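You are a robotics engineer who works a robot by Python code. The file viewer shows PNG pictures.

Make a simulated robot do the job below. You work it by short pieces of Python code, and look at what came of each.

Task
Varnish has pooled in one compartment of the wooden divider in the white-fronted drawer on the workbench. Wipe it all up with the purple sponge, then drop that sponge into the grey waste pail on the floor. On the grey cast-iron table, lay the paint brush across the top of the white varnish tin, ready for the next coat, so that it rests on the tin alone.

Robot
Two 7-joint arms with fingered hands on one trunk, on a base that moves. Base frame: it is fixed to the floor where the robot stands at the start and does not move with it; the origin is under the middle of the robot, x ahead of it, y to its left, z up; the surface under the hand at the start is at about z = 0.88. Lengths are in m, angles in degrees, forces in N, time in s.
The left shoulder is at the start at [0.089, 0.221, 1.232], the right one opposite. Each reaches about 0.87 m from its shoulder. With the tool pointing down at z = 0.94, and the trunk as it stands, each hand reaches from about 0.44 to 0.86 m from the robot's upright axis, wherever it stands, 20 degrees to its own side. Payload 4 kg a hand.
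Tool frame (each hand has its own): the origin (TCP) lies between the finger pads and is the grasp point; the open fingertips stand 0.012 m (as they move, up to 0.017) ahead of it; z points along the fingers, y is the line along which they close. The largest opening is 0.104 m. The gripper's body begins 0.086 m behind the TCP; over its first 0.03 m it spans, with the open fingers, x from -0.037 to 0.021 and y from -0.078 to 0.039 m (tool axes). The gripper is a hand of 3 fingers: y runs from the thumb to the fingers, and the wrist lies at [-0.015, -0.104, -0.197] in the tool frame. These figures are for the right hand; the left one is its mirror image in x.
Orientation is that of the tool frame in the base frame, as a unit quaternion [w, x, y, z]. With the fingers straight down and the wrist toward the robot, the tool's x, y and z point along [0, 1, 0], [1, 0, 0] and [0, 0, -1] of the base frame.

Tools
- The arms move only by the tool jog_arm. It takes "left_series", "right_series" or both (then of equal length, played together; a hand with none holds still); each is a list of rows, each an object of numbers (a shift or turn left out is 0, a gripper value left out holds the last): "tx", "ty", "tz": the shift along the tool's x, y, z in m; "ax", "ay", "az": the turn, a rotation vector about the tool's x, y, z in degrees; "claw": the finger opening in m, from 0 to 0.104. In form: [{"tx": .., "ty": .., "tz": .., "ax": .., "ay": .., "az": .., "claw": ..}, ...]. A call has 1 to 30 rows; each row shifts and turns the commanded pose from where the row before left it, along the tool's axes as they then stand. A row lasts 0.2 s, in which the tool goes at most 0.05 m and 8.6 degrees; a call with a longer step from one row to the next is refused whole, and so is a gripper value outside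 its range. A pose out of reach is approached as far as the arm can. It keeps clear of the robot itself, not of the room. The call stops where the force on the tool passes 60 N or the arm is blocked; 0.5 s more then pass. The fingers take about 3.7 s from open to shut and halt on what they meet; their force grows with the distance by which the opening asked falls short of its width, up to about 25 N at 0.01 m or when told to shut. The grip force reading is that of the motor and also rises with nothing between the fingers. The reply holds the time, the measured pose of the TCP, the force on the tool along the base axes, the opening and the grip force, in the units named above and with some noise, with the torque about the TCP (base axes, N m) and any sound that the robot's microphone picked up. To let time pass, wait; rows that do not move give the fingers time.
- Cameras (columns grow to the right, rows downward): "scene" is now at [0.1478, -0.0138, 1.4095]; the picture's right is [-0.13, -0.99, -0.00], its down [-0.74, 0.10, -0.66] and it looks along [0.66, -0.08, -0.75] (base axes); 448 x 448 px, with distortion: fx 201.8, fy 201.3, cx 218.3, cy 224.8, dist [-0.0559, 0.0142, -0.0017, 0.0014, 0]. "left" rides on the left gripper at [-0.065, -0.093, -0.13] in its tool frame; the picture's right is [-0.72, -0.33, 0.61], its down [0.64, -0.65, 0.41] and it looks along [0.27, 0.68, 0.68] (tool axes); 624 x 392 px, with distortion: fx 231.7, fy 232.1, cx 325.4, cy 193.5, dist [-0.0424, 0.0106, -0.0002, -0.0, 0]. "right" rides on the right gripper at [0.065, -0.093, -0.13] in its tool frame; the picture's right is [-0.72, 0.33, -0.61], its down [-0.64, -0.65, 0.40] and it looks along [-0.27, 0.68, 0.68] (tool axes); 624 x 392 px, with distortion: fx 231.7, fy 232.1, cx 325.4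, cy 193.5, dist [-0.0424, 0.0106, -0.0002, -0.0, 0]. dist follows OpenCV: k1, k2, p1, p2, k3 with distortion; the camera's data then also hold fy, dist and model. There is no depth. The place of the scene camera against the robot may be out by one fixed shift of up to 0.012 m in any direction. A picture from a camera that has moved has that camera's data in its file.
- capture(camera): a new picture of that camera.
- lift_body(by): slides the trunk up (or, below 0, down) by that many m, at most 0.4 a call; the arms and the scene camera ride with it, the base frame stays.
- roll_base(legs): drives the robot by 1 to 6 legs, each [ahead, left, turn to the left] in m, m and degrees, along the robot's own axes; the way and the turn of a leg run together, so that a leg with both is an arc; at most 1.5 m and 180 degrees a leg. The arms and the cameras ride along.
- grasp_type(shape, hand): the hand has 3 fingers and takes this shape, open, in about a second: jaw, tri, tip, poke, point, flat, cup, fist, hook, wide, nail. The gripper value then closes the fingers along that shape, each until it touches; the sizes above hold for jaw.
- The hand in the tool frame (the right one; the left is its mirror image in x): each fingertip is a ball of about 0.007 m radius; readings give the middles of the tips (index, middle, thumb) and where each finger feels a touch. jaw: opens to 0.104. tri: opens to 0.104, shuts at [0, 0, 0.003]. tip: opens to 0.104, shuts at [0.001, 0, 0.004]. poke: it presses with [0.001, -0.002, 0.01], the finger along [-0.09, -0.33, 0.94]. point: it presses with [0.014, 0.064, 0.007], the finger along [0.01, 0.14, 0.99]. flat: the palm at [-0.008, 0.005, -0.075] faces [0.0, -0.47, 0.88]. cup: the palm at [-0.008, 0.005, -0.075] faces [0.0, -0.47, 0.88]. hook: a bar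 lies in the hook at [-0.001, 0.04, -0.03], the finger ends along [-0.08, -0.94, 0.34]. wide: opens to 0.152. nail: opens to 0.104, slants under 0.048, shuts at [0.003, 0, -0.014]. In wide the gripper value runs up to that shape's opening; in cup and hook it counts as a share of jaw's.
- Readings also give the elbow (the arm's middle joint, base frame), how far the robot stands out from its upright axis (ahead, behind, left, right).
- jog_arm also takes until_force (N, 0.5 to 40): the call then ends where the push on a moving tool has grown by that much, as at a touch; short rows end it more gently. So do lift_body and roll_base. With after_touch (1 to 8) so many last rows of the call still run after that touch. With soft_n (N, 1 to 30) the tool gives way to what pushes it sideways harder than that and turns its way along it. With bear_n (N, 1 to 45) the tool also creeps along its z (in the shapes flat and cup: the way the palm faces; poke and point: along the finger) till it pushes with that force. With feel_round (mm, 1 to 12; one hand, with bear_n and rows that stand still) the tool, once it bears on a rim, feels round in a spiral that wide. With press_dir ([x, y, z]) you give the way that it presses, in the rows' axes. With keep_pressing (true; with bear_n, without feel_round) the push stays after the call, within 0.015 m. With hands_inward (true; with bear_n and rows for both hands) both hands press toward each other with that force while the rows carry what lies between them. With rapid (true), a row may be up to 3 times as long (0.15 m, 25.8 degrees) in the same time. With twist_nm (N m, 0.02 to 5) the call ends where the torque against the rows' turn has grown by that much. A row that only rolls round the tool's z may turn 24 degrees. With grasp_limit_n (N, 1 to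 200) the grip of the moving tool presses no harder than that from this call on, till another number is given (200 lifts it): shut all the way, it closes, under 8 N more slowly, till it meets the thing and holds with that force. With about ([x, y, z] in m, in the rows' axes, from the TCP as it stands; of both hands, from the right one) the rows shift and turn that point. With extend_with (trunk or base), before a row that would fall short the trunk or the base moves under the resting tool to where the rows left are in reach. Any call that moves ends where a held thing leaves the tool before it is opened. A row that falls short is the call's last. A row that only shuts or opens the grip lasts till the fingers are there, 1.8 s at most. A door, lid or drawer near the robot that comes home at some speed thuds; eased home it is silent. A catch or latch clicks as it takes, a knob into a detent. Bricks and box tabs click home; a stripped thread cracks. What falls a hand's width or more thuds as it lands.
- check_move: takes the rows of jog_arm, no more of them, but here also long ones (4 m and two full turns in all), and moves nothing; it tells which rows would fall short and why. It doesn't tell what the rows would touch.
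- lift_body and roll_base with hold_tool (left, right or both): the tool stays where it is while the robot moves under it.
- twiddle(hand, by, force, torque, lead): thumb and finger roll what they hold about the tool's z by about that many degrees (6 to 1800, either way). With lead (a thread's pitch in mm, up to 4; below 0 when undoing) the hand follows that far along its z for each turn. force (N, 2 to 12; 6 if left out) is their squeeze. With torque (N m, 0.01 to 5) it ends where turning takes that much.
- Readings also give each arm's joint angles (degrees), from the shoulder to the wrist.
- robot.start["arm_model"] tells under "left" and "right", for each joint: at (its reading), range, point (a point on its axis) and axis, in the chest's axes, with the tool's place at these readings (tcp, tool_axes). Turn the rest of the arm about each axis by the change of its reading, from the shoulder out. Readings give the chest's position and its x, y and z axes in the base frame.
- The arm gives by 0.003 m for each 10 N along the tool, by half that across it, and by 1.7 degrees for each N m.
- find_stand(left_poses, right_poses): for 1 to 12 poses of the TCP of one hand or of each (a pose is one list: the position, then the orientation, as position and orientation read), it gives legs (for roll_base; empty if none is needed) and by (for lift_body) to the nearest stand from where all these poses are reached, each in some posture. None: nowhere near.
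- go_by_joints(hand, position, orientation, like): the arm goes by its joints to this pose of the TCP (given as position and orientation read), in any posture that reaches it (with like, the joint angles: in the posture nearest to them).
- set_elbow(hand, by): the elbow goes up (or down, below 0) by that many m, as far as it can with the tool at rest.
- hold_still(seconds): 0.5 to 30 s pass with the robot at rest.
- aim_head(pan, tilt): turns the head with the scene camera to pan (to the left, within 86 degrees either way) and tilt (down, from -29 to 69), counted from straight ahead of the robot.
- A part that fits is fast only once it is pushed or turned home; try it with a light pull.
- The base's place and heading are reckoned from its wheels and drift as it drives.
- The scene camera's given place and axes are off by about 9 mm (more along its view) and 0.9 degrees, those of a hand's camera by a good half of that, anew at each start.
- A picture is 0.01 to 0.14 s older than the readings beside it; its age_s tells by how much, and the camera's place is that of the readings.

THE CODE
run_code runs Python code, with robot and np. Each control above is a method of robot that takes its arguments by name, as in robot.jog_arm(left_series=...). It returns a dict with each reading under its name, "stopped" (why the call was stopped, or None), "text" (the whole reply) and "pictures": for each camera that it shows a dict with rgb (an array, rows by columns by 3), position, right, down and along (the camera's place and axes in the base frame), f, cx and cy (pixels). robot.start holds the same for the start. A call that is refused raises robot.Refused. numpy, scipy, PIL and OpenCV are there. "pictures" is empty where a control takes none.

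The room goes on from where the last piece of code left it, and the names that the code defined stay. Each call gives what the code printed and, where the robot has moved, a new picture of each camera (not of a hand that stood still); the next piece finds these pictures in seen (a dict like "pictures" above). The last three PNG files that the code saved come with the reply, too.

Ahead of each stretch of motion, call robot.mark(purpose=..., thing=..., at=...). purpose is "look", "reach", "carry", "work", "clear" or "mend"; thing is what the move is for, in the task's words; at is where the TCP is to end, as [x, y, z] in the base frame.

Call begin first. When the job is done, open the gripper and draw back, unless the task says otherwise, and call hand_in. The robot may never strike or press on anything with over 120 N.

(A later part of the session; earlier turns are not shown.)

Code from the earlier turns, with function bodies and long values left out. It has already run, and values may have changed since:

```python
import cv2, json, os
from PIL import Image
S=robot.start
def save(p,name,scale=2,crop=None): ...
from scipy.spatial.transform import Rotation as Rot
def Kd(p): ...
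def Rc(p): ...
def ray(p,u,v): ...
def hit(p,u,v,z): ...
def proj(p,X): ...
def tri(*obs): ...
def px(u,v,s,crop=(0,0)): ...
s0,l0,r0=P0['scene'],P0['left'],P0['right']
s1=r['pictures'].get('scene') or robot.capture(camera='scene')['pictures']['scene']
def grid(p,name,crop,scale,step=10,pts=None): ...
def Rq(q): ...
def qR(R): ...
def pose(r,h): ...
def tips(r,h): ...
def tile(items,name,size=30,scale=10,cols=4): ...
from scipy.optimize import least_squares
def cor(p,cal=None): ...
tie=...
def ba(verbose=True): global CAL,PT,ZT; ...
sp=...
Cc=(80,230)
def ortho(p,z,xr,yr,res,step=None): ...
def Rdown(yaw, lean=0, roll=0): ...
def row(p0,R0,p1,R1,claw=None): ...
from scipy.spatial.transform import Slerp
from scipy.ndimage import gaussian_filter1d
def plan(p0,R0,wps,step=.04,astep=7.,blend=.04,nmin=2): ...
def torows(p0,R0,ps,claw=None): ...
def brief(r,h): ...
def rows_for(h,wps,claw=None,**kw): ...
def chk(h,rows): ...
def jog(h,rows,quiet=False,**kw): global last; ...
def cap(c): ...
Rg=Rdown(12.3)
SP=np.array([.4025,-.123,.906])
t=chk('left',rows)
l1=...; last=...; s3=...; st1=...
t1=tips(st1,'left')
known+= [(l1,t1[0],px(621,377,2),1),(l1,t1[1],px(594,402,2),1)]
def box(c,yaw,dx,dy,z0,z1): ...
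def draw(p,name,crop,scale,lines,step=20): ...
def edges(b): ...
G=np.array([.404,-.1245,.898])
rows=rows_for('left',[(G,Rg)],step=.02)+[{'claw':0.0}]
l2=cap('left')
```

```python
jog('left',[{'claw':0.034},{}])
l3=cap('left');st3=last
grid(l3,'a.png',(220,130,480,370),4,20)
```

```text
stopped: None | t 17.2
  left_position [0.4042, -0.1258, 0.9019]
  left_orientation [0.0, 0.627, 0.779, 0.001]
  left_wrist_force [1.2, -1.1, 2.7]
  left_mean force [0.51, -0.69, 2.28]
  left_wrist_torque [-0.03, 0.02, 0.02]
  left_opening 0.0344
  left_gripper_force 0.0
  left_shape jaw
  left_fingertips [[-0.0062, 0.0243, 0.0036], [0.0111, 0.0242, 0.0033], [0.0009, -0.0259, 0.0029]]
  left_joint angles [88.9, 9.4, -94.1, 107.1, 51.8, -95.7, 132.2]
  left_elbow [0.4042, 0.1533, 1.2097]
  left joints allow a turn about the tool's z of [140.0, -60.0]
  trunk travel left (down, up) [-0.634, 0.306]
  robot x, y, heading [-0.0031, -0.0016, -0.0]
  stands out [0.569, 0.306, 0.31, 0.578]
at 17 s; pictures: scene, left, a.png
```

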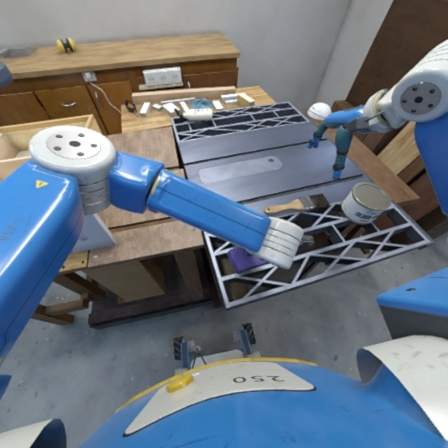

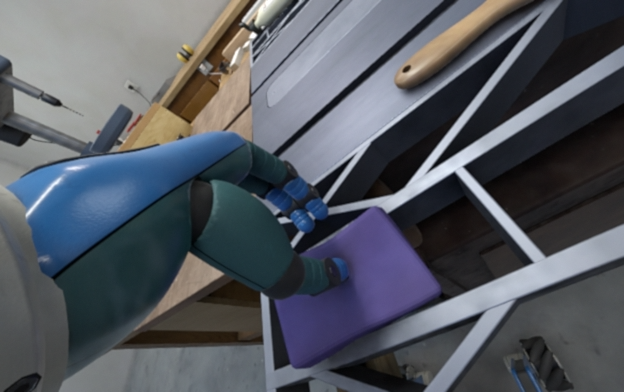

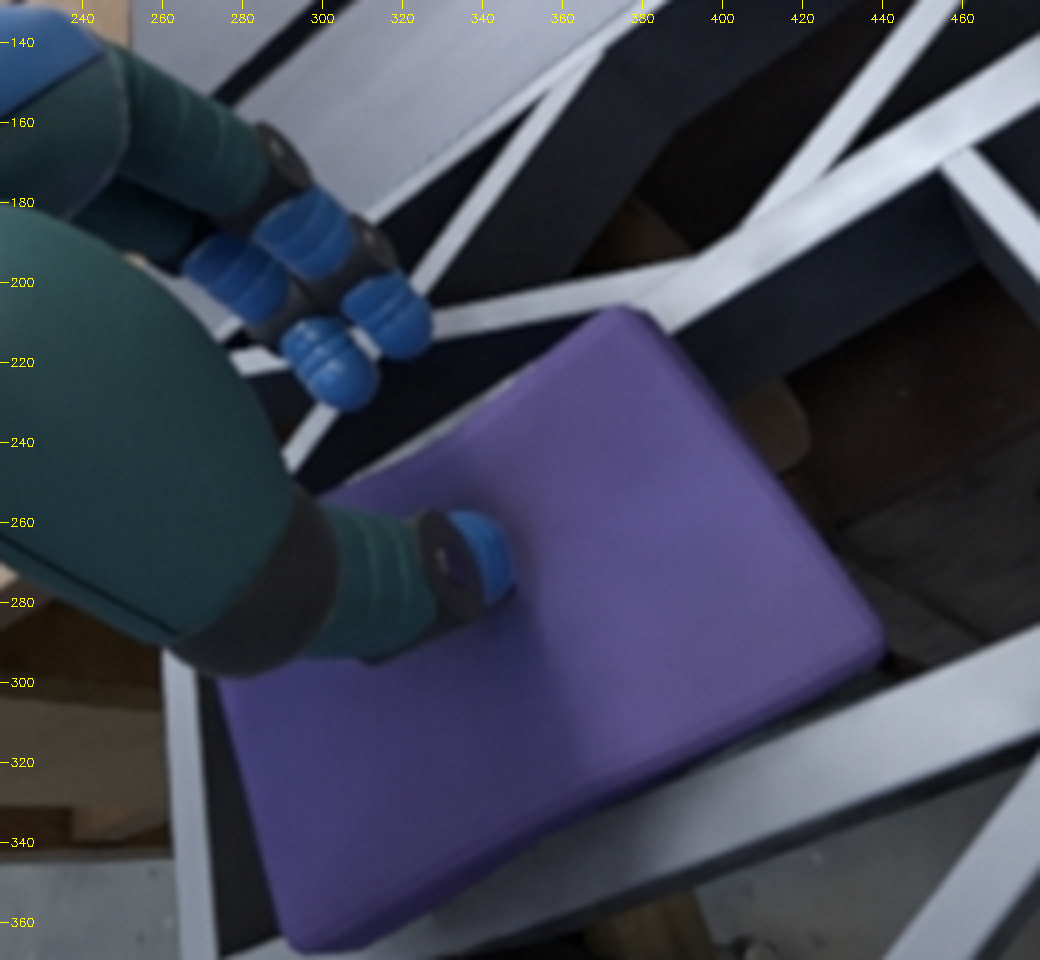

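```python
s4=cap('scene');r2=cap('right')
cl3=cor(l3);D=(220,130)
uv=[px(*u,4,D) for u in [(615,300),(888,632),(293,955),(215,680)]]
for z in (.895,.9,.906): print(z,[hit(cl3,*u,z) for u in uv])
grid(s4,'a.png',(195,200,315,320),8)
grid(r2,'b.png',(0,150,200,392),4,20)
Image.fromarray(np.hstack([ortho(cor(p),ZT,(.24,.52),(-.28,0),.0005,.05) for p in (l1,l3)])).save('c.png')
```

```text
0.895 [array([ 0.4131, -0.1679,  0.895 ]), array([ 0.3505, -0.1875,  0.895 ]), array([ 0.3313, -0.0823,  0.895 ]), array([ 0.3782, -0.0655,  0.895 ])]
0.9 [array([ 0.4098, -0.1695,  0.9   ]), array([ 0.3496, -0.1884,  0.9   ]), array([ 0.3311, -0.0872,  0.9   ]), array([ 0.3763, -0.071 ,  0.9   ])]
0.906 [array([ 0.4059, -0.1715,  0.906 ]), array([ 0.3485, -0.1895,  0.906 ]), array([ 0.3309, -0.0931,  0.906 ]), array([ 0.3739, -0.0777,  0.906 ])]
at 17 s; pictures: a.png, b.png, c.png
```

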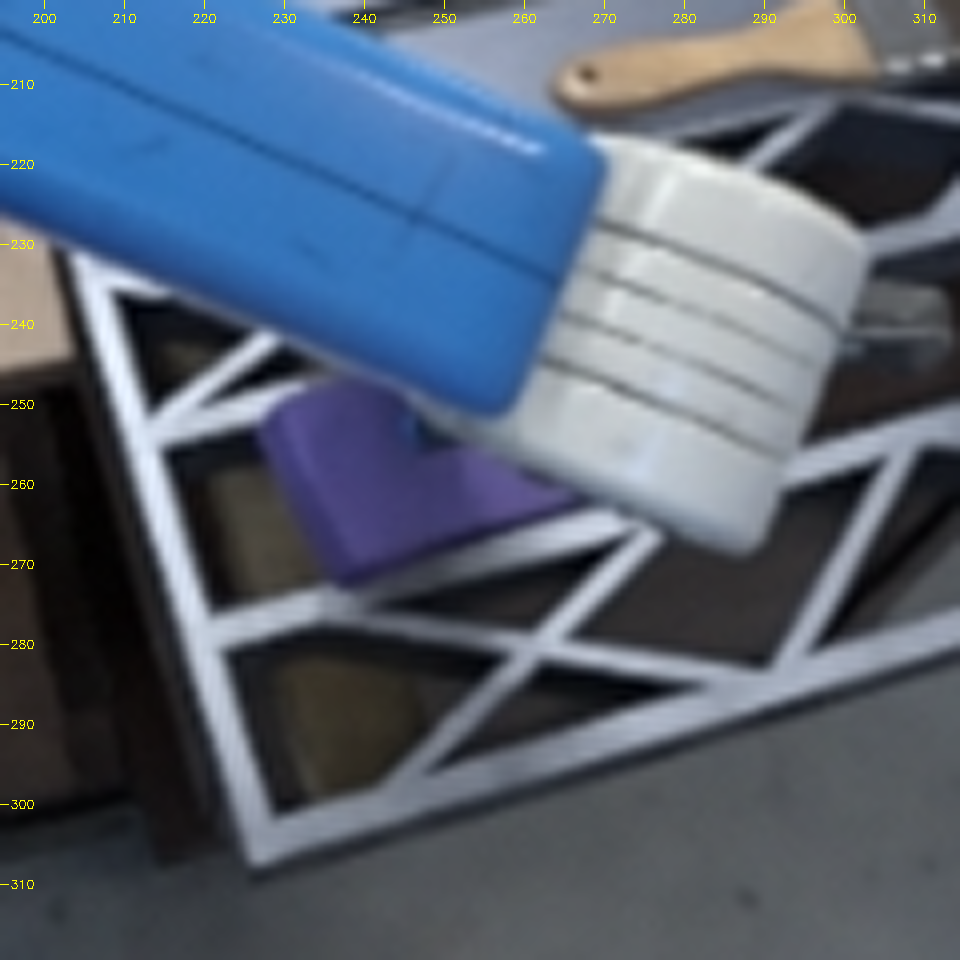

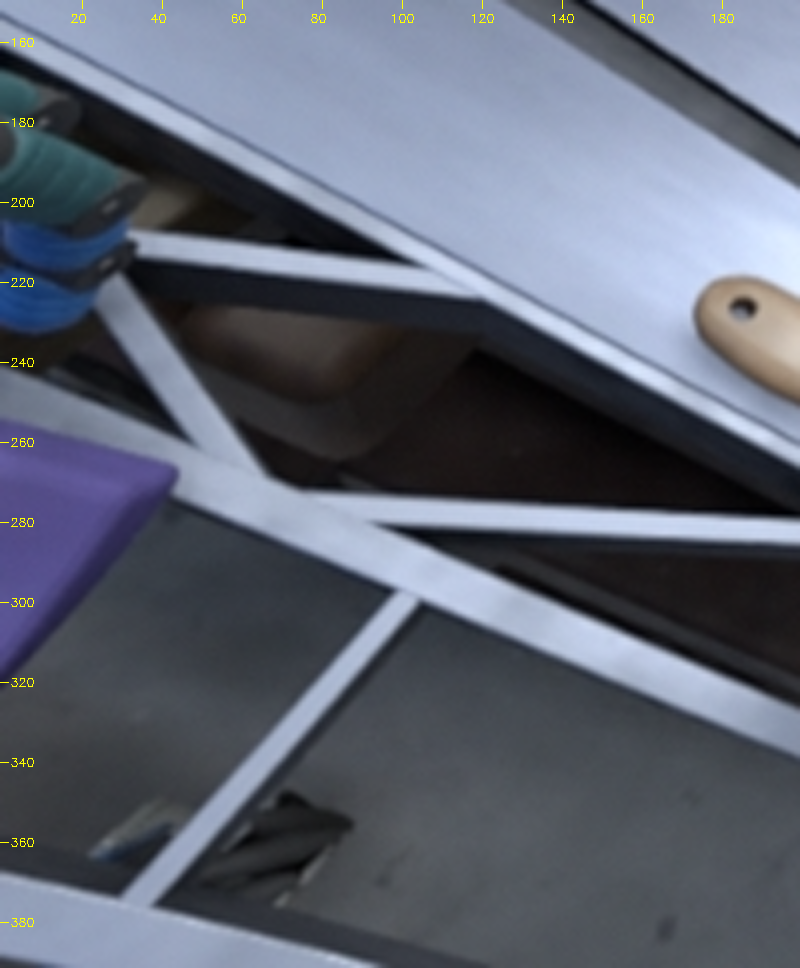

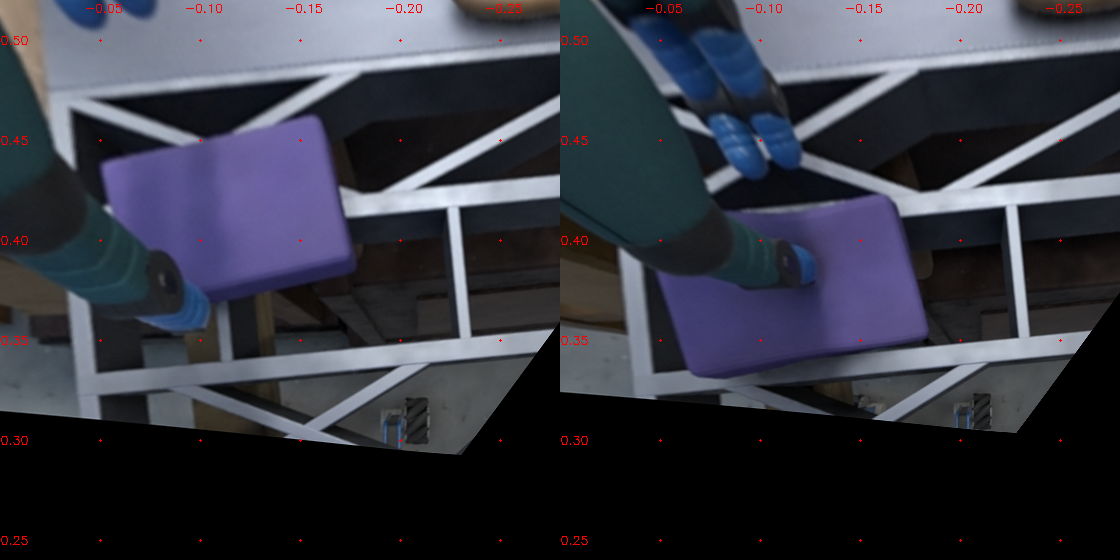

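```python
p,R=pose(last,'left')
G=np.array([.370,-.130,.93])
robot.mark(purpose='mend',thing='purple sponge',at=list(G))
ps=[(p+[0,0,.006],Rg),(p+[0,0,.016],Rg),(p+[-.002,0,.026],Rg),(p+[-.012,-.001,.032],Rg),(G+[.008,.001,.003],Rg),(G,Rg)]
rows=torows(p,R,ps)
for x in rows[3:]: x['claw']=.088
rows.append({'claw':.088})
jog('left',rows)
l4=cap('left')
draw(cor(l4),'a.png',(260,170,460,360),5,edges(box(G,12.3,.065,.1,ZT,.905)))
```

```text
stopped: None | t 18.6
  left_position [0.3705, -0.1284, 0.9274]
  left_orientation [0.002, 0.628, 0.778, 0.003]
  left_wrist_force [-1.4, -0.4, 0.5]
  left_wrist_torque [0.02, 0.01, 0.04]
  left_opening 0.0885
  left_gripper_force 0.0
  left_shape jaw
  left_fingertips [[-0.0069, 0.0506, 0.0039], [0.011, 0.051, 0.0042], [-0.0002, -0.0513, 0.0032]]
  left_joint angles [90.1, 8.0, -90.7, 111.9, 54.4, -101.5, 135.6]
  left_elbow [0.4039, 0.1435, 1.2115]
  left joints allow a turn about the tool's z of [130.0, -50.0]
  trunk travel left (down, up) [-0.634, 0.306]
  robot x, y, heading [-0.0031, -0.0016, -0.0]
  stands out [0.569, 0.306, 0.31, 0.578]
at 19 s; pictures: scene, left, a.png
```

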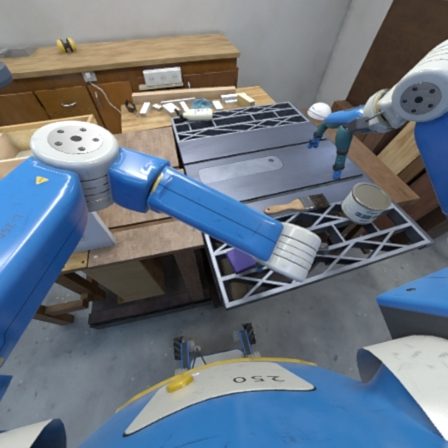

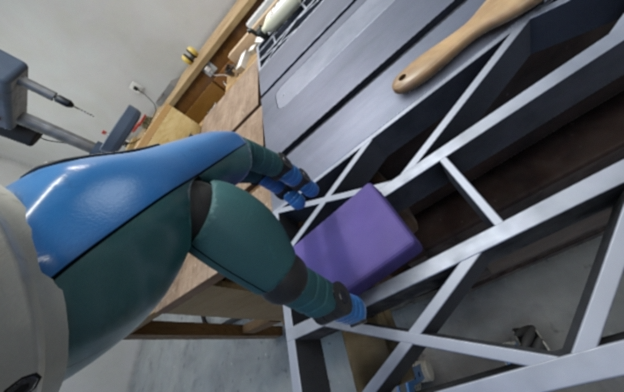

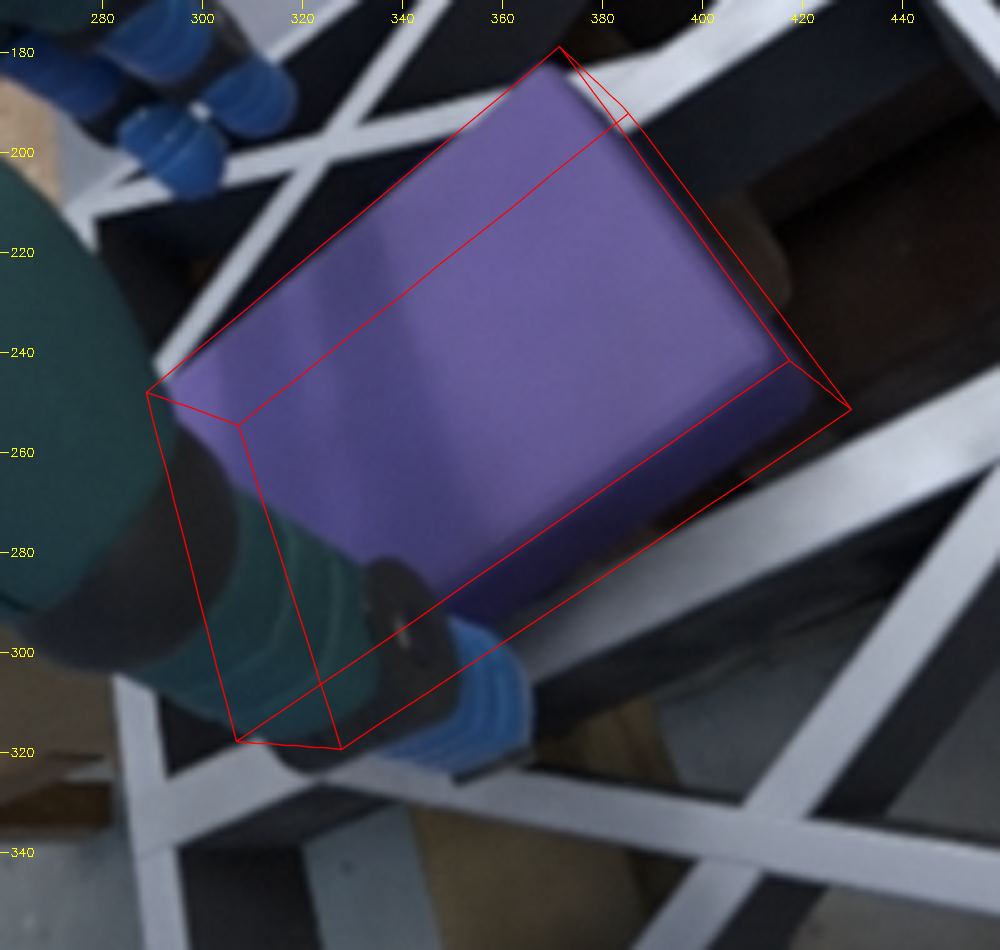

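```python
G=np.array([.371,-.1295,.8945])
robot.mark(purpose='mend',thing='purple sponge',at=list(G))
rows=rows_for('left',[(G,Rg)],step=.014)+[{'claw':0.042},{},{}]
jog('left',rows,grasp_limit_n=7)
l5=cap('left')
grid(l5,'a.png',(220,130,480,370),4,20)
```

```text
stopped: None | t 21.6
  left_position [0.3707, -0.1299, 0.8952]
  left_orientation [-0.001, 0.628, 0.778, -0.004]
  left_wrist_force [-0.1, -0.3, -0.2]
  left_mean force [-0.12, -0.18, 0.1]
  left_wrist_torque [0.0, -0.02, 0.01]
  left_opening 0.0392
  left_gripper_force 3.0
  left_shape jaw
  left_fingertips [[-0.0065, 0.0243, 0.0042], [0.0109, 0.0247, 0.0031], [0.0002, -0.031, 0.0031]]
  left_joint angles [88.0, 6.4, -94.4, 109.4, 51.9, -98.4, 136.5]
  left_elbow [0.3992, 0.139, 1.2011]
  left joints allow a turn about the tool's z of [160.0, -50.0]
  trunk travel left (down, up) [-0.634, 0.306]
  robot x, y, heading [-0.0031, -0.0016, -0.0]
  stands out [0.569, 0.306, 0.309, 0.578]
at 22 s; pictures: scene, left, a.png
```

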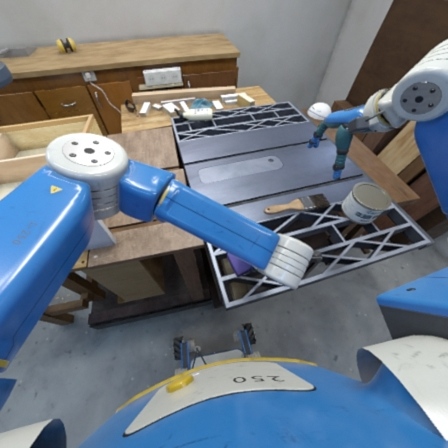

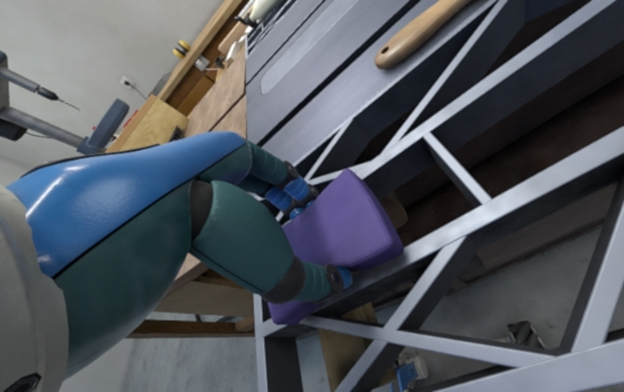

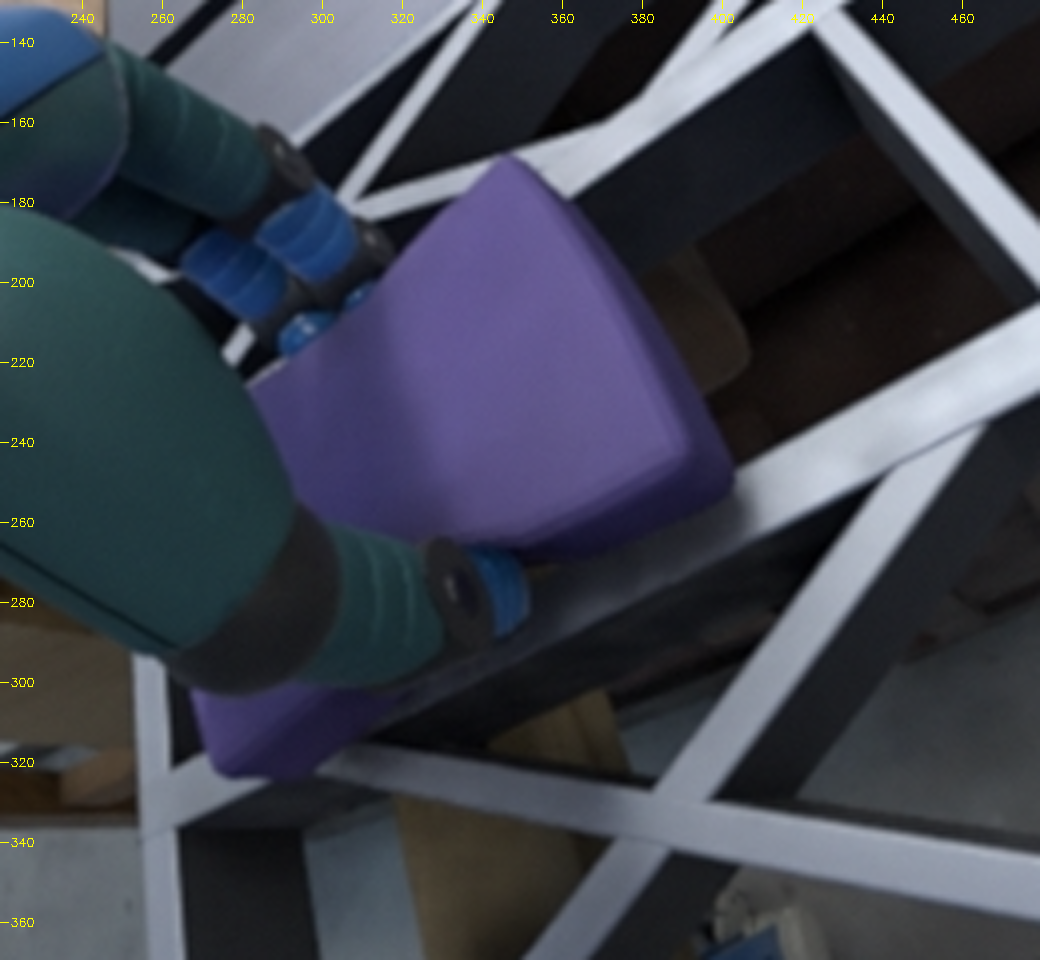

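```python
robot.mark(purpose='carry',thing='purple sponge',at=[.39,-.02,1.18])
rows=[{'claw':.033}]+rows_for('left',[(G+[0,0,.05],Rg),([.39,-.02,1.0],Rg)],step=.025)
t=chk('left',rows);print(t)
if t.startswith('every'):
    jog('left',rows)
    if last['stopped'] is None and last['left_gripper_force']>2:
        last=robot.lift_body(by=.18);brief(last,'left')
        robot.mark(purpose='look',thing='floor on the way to the drawer')
        last=robot.aim_head(pan=35,tilt=55)
    l6=cap('left');s5=cap('scene')
    save(s5,'a.png',3);save(l6,'b.png',2)
```

```text
every row is in reach
left fingertips at the last pose, as now bent (base frame): [[0.414, -0.021, 0.997], [0.411, -0.004, 0.997], [0.359, -0.027, 0.998]]
stopped: None | t 24.1
  left_position [0.3892, -0.019, 1.0026]
  left_orientation [0.001, 0.628, 0.778, 0.001]
  left_wrist_force [-0.9, 0.0, 0.1]
  left_wrist_torque [0.01, -0.01, 0.01]
  left_opening 0.0333
  left_gripper_force 4.7
  left_shape jaw
  left_fingertips [[-0.0068, 0.0198, 0.0042], [0.0108, 0.0204, 0.0042], [0.0, -0.0302, 0.0036]]
  left_joint angles [96.8, 32.1, -87.8, 132.8, 61.8, -98.9, 133.5]
  left_elbow [0.4055, 0.2598, 1.2925]
  left joints allow a turn about the tool's z of [90.0, -50.0]
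  trunk travel left (down, up) [-0.634, 0.306]
  robot x, y, heading [-0.0031, -0.0016, -0.0]
  stands out [0.569, 0.306, 0.331, 0.577]
stopped: None | t 26.9
  left_position [0.3895, -0.0179, 1.1812]
  left_orientation [0.001, 0.628, 0.778, 0.003]
  left_wrist_force [1.0, 0.6, -0.6]
  left_wrist_torque [0.01, 0.04, 0.03]
  left_opening 0.0324
  left_gripper_force 0.0
  left_shape jaw
  left_fingertips [[-0.0062, 0.022, 0.005], [0.0111, 0.0209, 0.0049], [-0.0001, -0.0328, 0.004]]
  left_joint angles [96.9, 31.8, -88.2, 132.8, 61.7, -98.8, 133.8]
  left_elbow [0.404, 0.2535, 1.475]
  trunk travel left (down, up) [-0.814, 0.126]
  robot x, y, heading [-0.0031, -0.0016, -0.0]
  stands out [0.569, 0.306, 0.329, 0.578]
at 28 s; pictures: scene, right, left, a.png, b.png
```

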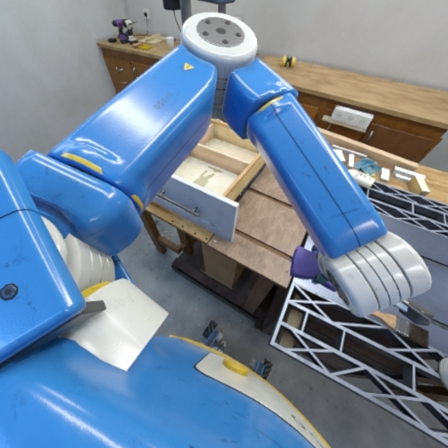

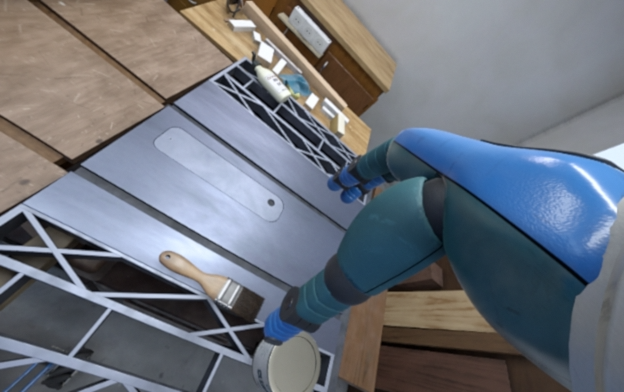

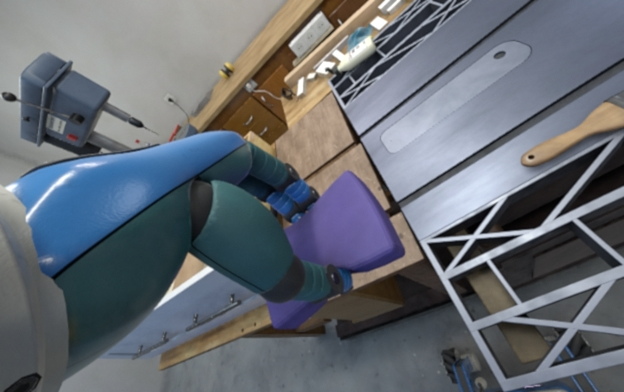

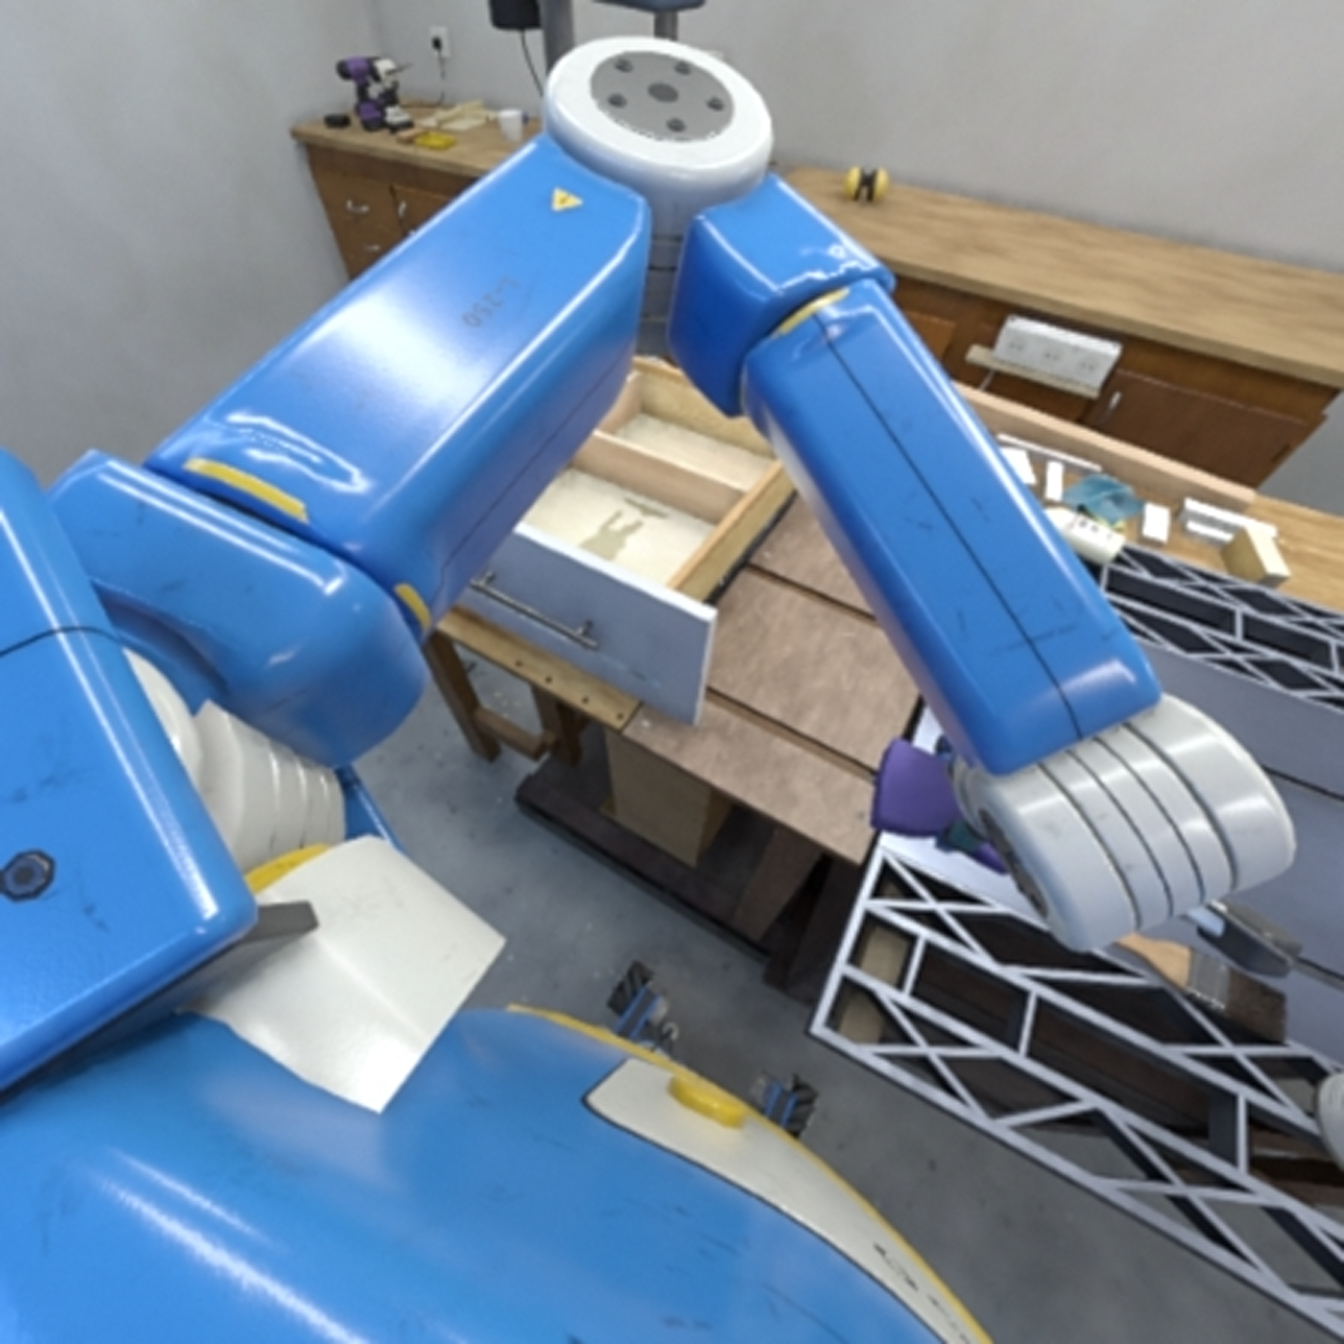

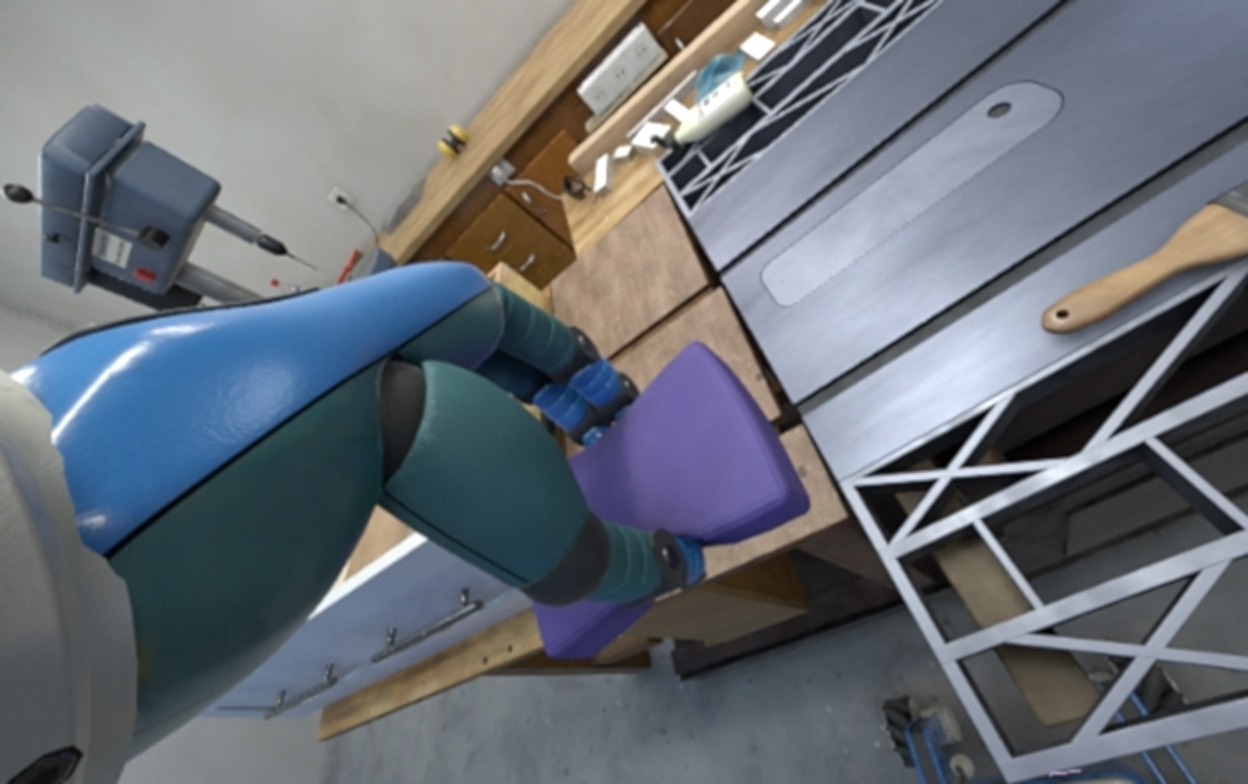

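```python
brief(last,'left')
r3=cap('right')
grid(s5,'a.png',(140,110,280,250),8)
grid(s4,'b.png',(0,100,130,270),7)
Image.fromarray(np.hstack([ortho(cor(c),0,(-1.,1.5),(-1.,2.5),.006,.5) for c in (s5,l6)])).save('c.png')
```

```text
stopped: None | t 28.5
  left_position [0.3897, -0.0177, 1.1817]
  left_orientation [0.001, 0.628, 0.778, 0.003]
  left_wrist_force [-0.2, 0.3, 0.4]
  left_wrist_torque [-0.02, 0.01, -0.02]
  left_opening 0.0329
  left_gripper_force 0.5
  left_shape jaw
  left_fingertips [[-0.0054, 0.0215, 0.0038], [0.0111, 0.0209, 0.0049], [-0.0001, -0.0328, 0.004]]
  left_joint angles [96.9, 31.8, -88.1, 132.8, 61.8, -98.9, 133.8]
  left_elbow [0.4056, 0.2543, 1.4736]
  trunk travel left (down, up) [-0.814, 0.126]
  robot x, y, heading [-0.0031, -0.0016, -0.0]
  stands out [0.569, 0.306, 0.329, 0.578]
at 28 s; pictures: a.png, b.png, c.png
```

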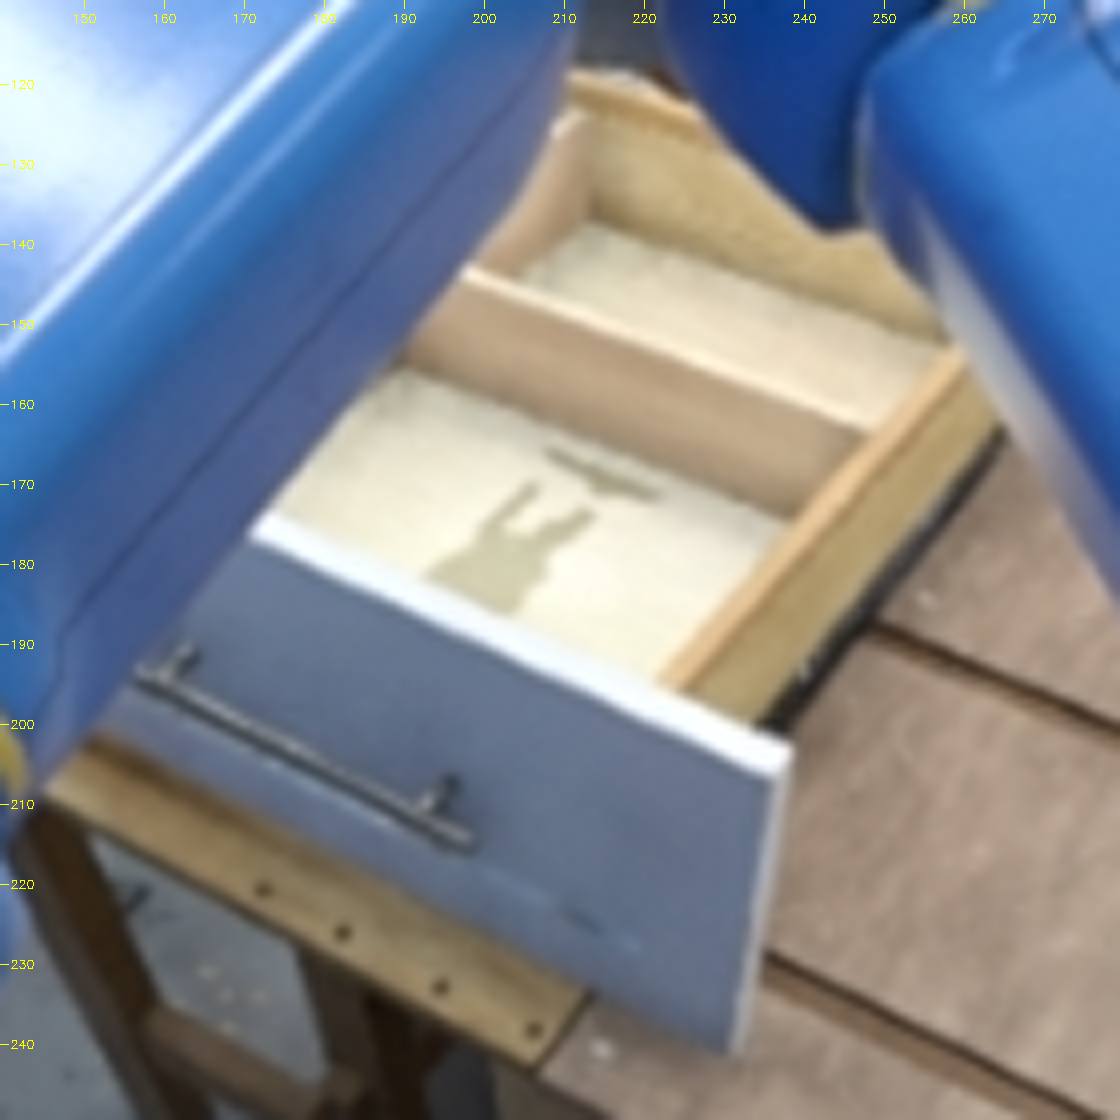

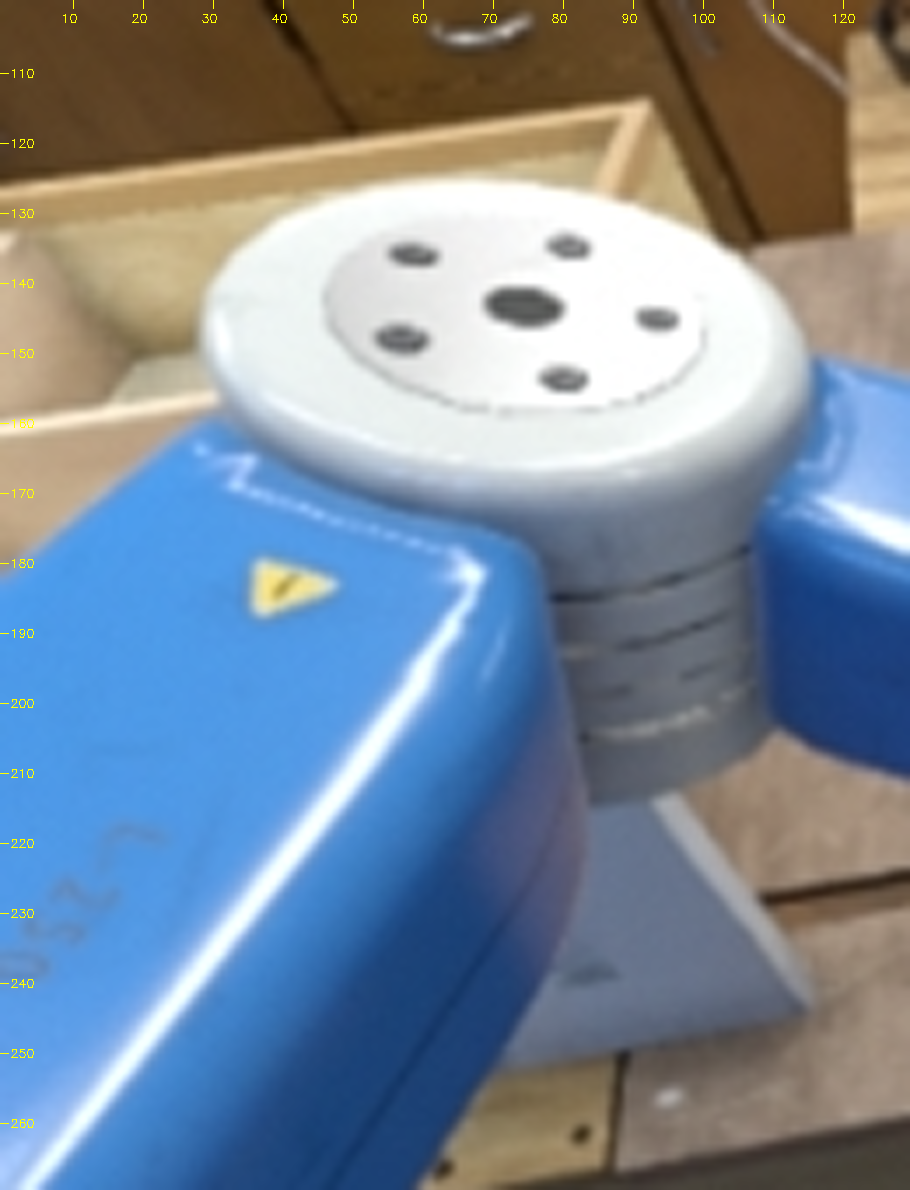

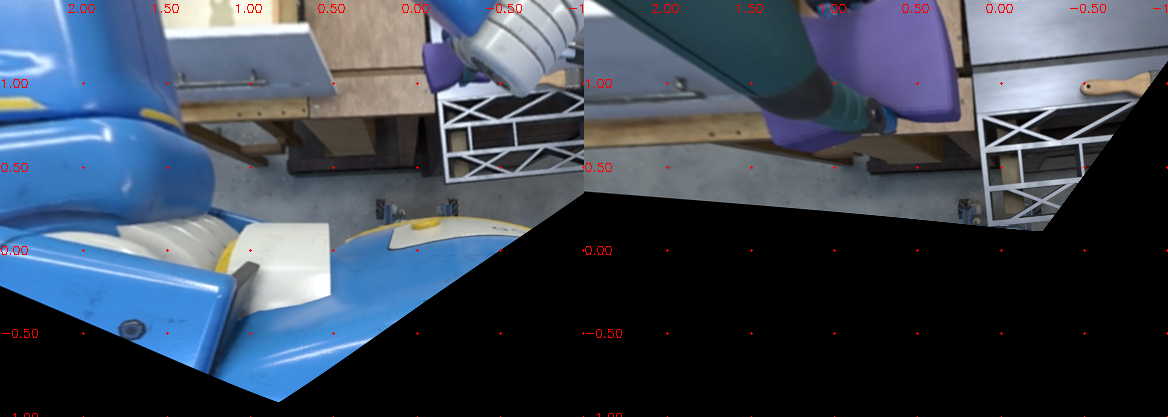

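```python
E=(140,110)
tie['A'][1].append((l6,px(999,110,2)));tie['bh'][1].append((l6,px(1062,314,2)));tie['C'][1].append((l6,px(1149,441,2)));tie['G'][1].append((l6,px(839,483,2)))
tie['F'][1].append((s5,px(809,1031,3)));tie['C'][1].append((s5,px(1032,995,3)));tie['D'][1].append((s5,px(1023,1054,3)));tie['E'][1].append((s5,px(932,1052,3)))
tie['fr'][1].append((s5,px(776,778,8,E)));tie['frb'][1].append((s5,px(795,748,8,E)));tie['frbot'][1].append((s5,px(736,1055,8,E)))
tie['spot1']=(0,[(s5,px(600,1048,8,E)),(s4,px(668,1097,7,(0,100))),(s0,px(304,839,3)),(s1,px(804,783,3)),(l1,px(350,620,2))])
tie['spot2']=(0,[(s5,px(926,597,8,E)),(s1,px(991,638,3))])
tie['spot3']=(0,[(l0,px(929,469,4,(80,230))),(l0,px(929,469,4,(80,230)))]);del tie['spot3']
tie['fc']=(0,[(s5,px(398,364,8,E)),(l0,px(446,388,4,Cc))])
tie['run1']=(0,[(s5,px(533,481,8,E)),(l0,px(557,371,4,Cc))])
tie['divb']=(0,[(s5,px(578,113,8,E)),(s1,px(873,427,3))])
tie['hole1']=(0,[(s5,px(534,1029,8,E)),(s4,px(581,1134,7,(0,100))),(s1,px(774,767,3))])
ba()
c5=cor(s5);cl=cor(l0)
```

```text
{'scene': array([-0.0112,  0.0039,  0.0069, -0.0038, -0.0017,  0.0044,  0.0084,
        0.0048,  0.0002]), 'left': array([-0.0065,  0.0016, -0.0099,  0.0048,  0.0006,  0.0001]), 'right': array([ 0.0093, -0.0023, -0.0006,  0.0031,  0.004 ,  0.0057])} 0.8800344141240269 37.53934014853402
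A [ 0.7693 -0.3352  0.8799] [[-0.0, -0.2], [0.1, -0.3], [-0.0, -0.0], [-0.3, 0.3], [-0.0, -0.3], [0.1, 0.4]]
B [ 0.7273 -0.0597  0.8804] [[-0.3, 0.1], [0.2, 0.4], [0.0, 0.3]]
C [ 0.4149 -0.2262  0.8802] [[-0.0, 0.4], [-0.2, -0.4], [0.4, 0.1], [-0.2, 0.7], [0.2, 0.1], [0.6, -0.9]]
D [ 0.3504 -0.2326  0.8802] [[-0.2, 0.3], [0.2, 0.8], [-0.3, -0.5], [0.3, -0.4], [-0.4, 0.4]]
E [ 0.3026 -0.1537  0.8801] [[0.3, -0.2], [0.1, -0.1], [-0.9, -0.1]]
F [ 0.2516 -0.0459  0.88  ] [[0.2, 0.1], [-0.1, 0.0], [-0.4, -0.3], [0.1, 0.5]]
G [ 0.4734 -0.0249  0.88  ] [[0.4, 0.0], [0.2, 0.1], [0.1, -1.1], [-1.2, 0.1], [-0.9, 0.3], [0.2, -0.2]]
H [ 0.5505 -0.0167  0.8798] [[-0.0, 0.1], [-0.1, -0.8], [-0.4, -0.1], [0.6, -0.2], [0.1, 0.1]]
I [ 0.568  -0.0149  0.8799] [[0.2, -0.1], [-0.2, -0.0], [-0.3, 0.7], [-0.4, -0.3], [0.3, -0.4]]
J [0.7992 0.0092 0.8798] [[0.2, 0.2], [0.0, -0.2], [0.5, 0.3], [-0.5, -0.5]]
bh [ 0.518  -0.2372  0.8964] [[0.3, -0.1], [0.0, 0.1], [0.5, -0.2], [-0.4, 0.1], [0.6, 0.9]]
cross [0.8071 0.7018 0.9867] [[-0.0, -0.0], [-0.0, 0.1]]
fr [0.5071 0.2439 1.0765] [[-0.2, 0.4], [0.2, 0.2], [0.2, -0.5]]
frb [0.5219 0.2456 1.077 ] [[0.0, -0.3], [-0.0, 0.2], [-0.2, 0.0]]
frbot [0.4918 0.2432 0.8701] [[0.1, -0.8], [-0.1, 0.1], [-0.4, 0.3]]
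spot1 [0.4603 0.3006 0.8691] [[0.4, -0.1], [0.1, 0.1], [0.0, -0.0], [-0.1, -0.4], [0.0, 0.2]]
spot2 [0.8408 0.3202 0.863 ] [[0.4, 0.2], [-0.2, -0.2]]
fc [0.7992 0.7055 0.9014] [[-0.0, 0.0], [-0.0, -0.0]]
run1 [0.7431 0.5514 0.9097] [[-0.1, 0.7], [-0.2, -0.1]]
divb [1.0239 0.7151 0.9705] [[0.1, 0.0], [-0.1, -0.0]]
hole1 [0.4493 0.3353 0.8683] [[0.1, 0.2], [0.1, 0.1], [0.0, -0.4]]
[[-0.5, -0.6], [1.2, -0.9], [-0.9, -0.7], [0.2, 0.3], [0.2, 0.1], [-1.1, 0.1], [0.1, 0.2], [-0.1, 0.3], [-0.1, -0.5], [0.4, -0.8], [0.2, 0.5], [0.3, 0.4], [-0.2, 0.5], [0.7, 0.6]]
at 28 s; pictures: none, as the robot has not moved
```

```python
ZF=.902
Image.fromarray(np.hstack([ortho(c,ZF,(.5,.9),(.25,.8),.0008,.05) for c in (c5,cl)])).save('a.png')
AM=S['arm_model']
def fk(h,q,cp,cR=np.eye(3)):
    m=AM[h];R=np.eye(3);t=np.zeros(3);pts=[];axs=[]
    for i in range(7):
        p=np.array(m['point'][i]);a=np.array(m['axis'][i]);pts.append(R@p+t);axs.append(R@a)
        Ri=Rot.from_rotvec(a/np.linalg.norm(a)*np.radians(q[i]-m['at'][i])).as_matrix()
        t=t+R@(p-Ri@p);R=R@Ri
    P=np.array(pts)@cR.T+cp
    return cR@(R@np.array(m['tcp'])+t)+cp, cR@R@np.array(m['tool_axes']).T, P, np.array(axs)@cR.T
def chest(r): return np.array(r['chest position']),np.array(r['chest axes']).T
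x=fk('left',last['left_joint angles'],*chest(last));print(x[0],last['left_position']);print(x[2]);print((x[2]-x[0])@x[1]);print(x[3]@x[1])
def ik(h,p,R,q0,cp,cR=np.eye(3)):
    rg=np.array(AM[h]['range']);q0=np.clip(q0,rg[:,0]+.6,rg[:,1]-.6)
    def f(q):
        a,b,_,_=fk(h,q,cp,cR)
        return np.r_[(a-p)*1000,Rot.from_matrix(b@R.T).as_rotvec(degrees=True)*3,(q-q0)*.02]
    s=least_squares(f,q0,bounds=(rg[:,0]+.5,rg[:,1]-.5));return s.x,np.linalg.norm(s.fun[:6])
cp=np.array(last['chest position'])+[.05,.42,0]
for yaw in (-90,-60,0,30,50):
  for X in ([.63,.54,.917],[.76,.52,.917]):
    q,e=ik('left',np.array(X),Rdown(yaw),np.array([70,30,-70,80,40,-80,90+yaw]),cp);P=fk('left',q,cp)[2]
    print(yaw,X,q.round(0),round(e,1),P[3],P[5])
```

```text
[ 0.3863 -0.0187  1.1829] [0.3897, -0.0177, 1.1817]
[[ 0.0696  0.1534  1.3987]
 [ 0.0902  0.2166  1.4209]
 [ 0.1824  0.2364  1.4388]
 [ 0.4049  0.2544  1.4736]
 [ 0.3828  0.1546  1.4432]
 [ 0.28   -0.0265  1.3796]
 [ 0.3127 -0.0194  1.3359]]
[[ 0.2355 -0.2718 -0.2169]
 [ 0.2929 -0.2382 -0.2389]
 [ 0.2928 -0.1438 -0.2563]
 [ 0.2632  0.0777 -0.2901]
 [ 0.1703  0.0347 -0.2599]
 [ 0.0151 -0.1045 -0.1972]
 [ 0.0151 -0.0713 -0.1533]]
[[-0.9337 -0.2043  0.2941]
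 [-0.2607 -0.1749 -0.9495]
 [ 0.0018 -0.9835  0.1807]
 [ 0.2286  0.1764  0.9574]
 [ 0.7131  0.6393 -0.288 ]
 [ 0.6922 -0.5763  0.4344]
 [-0.     -0.6018 -0.7987]]
-90 [0.63, 0.54, 0.917] [ 39.  28. -40.  58.  84. -67. -77.] 0.0 [0.3523 0.75   1.1947] [0.6451 0.6443 1.1143]
-90 [0.76, 0.52, 0.917] [  63.   13.  -61.   11.  114.  -57. -101.] 38.3 [0.4268 0.6294 1.2688] [0.7157 0.6187 1.1281]
-60 [0.63, 0.54, 0.917] [ 37.  39. -54.  76.  76. -43. -34.] 0.0 [0.3325 0.8035 1.2099] [0.5909 0.6379 1.1143]
-60 [0.76, 0.52, 0.917] [ 60.  11. -38.  11.  89. -48. -75.] 7.5 [0.4235 0.6285 1.2623] [0.7095 0.6162 1.1162]
0 [0.63, 0.54, 0.917] [ 52.  42. -83.  90.  21. -55.  85.] 0.0 [0.3758 0.7985 1.2613] [0.5256 0.555  1.1142]
0 [0.76, 0.52, 0.917] [ 59.  24. -79.  50.  39. -40.  63.] 0.0 [0.4169 0.6944 1.2591] [0.6555 0.535  1.1142]
30 [0.63, 0.54, 0.917] [ 58.  34. -89.  85.  28. -74. 113.] 0.0 [0.4035 0.7526 1.2672] [0.532  0.5008 1.1142]
30 [0.76, 0.52, 0.917] [ 63.  14. -82.  40.  37. -57.  91.] 0.0 [0.4229 0.6381 1.2606] [0.662  0.4808 1.1142]
50 [0.63, 0.54, 0.917] [ 60.  28. -89.  78.  36. -84. 127.] 0.0 [0.4151 0.718  1.2663] [0.5513 0.4697 1.1142]
50 [0.76, 0.52, 0.917] [ 66.  -2. -78.  11.  39. -60.  96.] 2.9 [0.4083 0.547  1.2625] [0.6776 0.4519 1.1149]
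at 28 s; pictures: a.png
```

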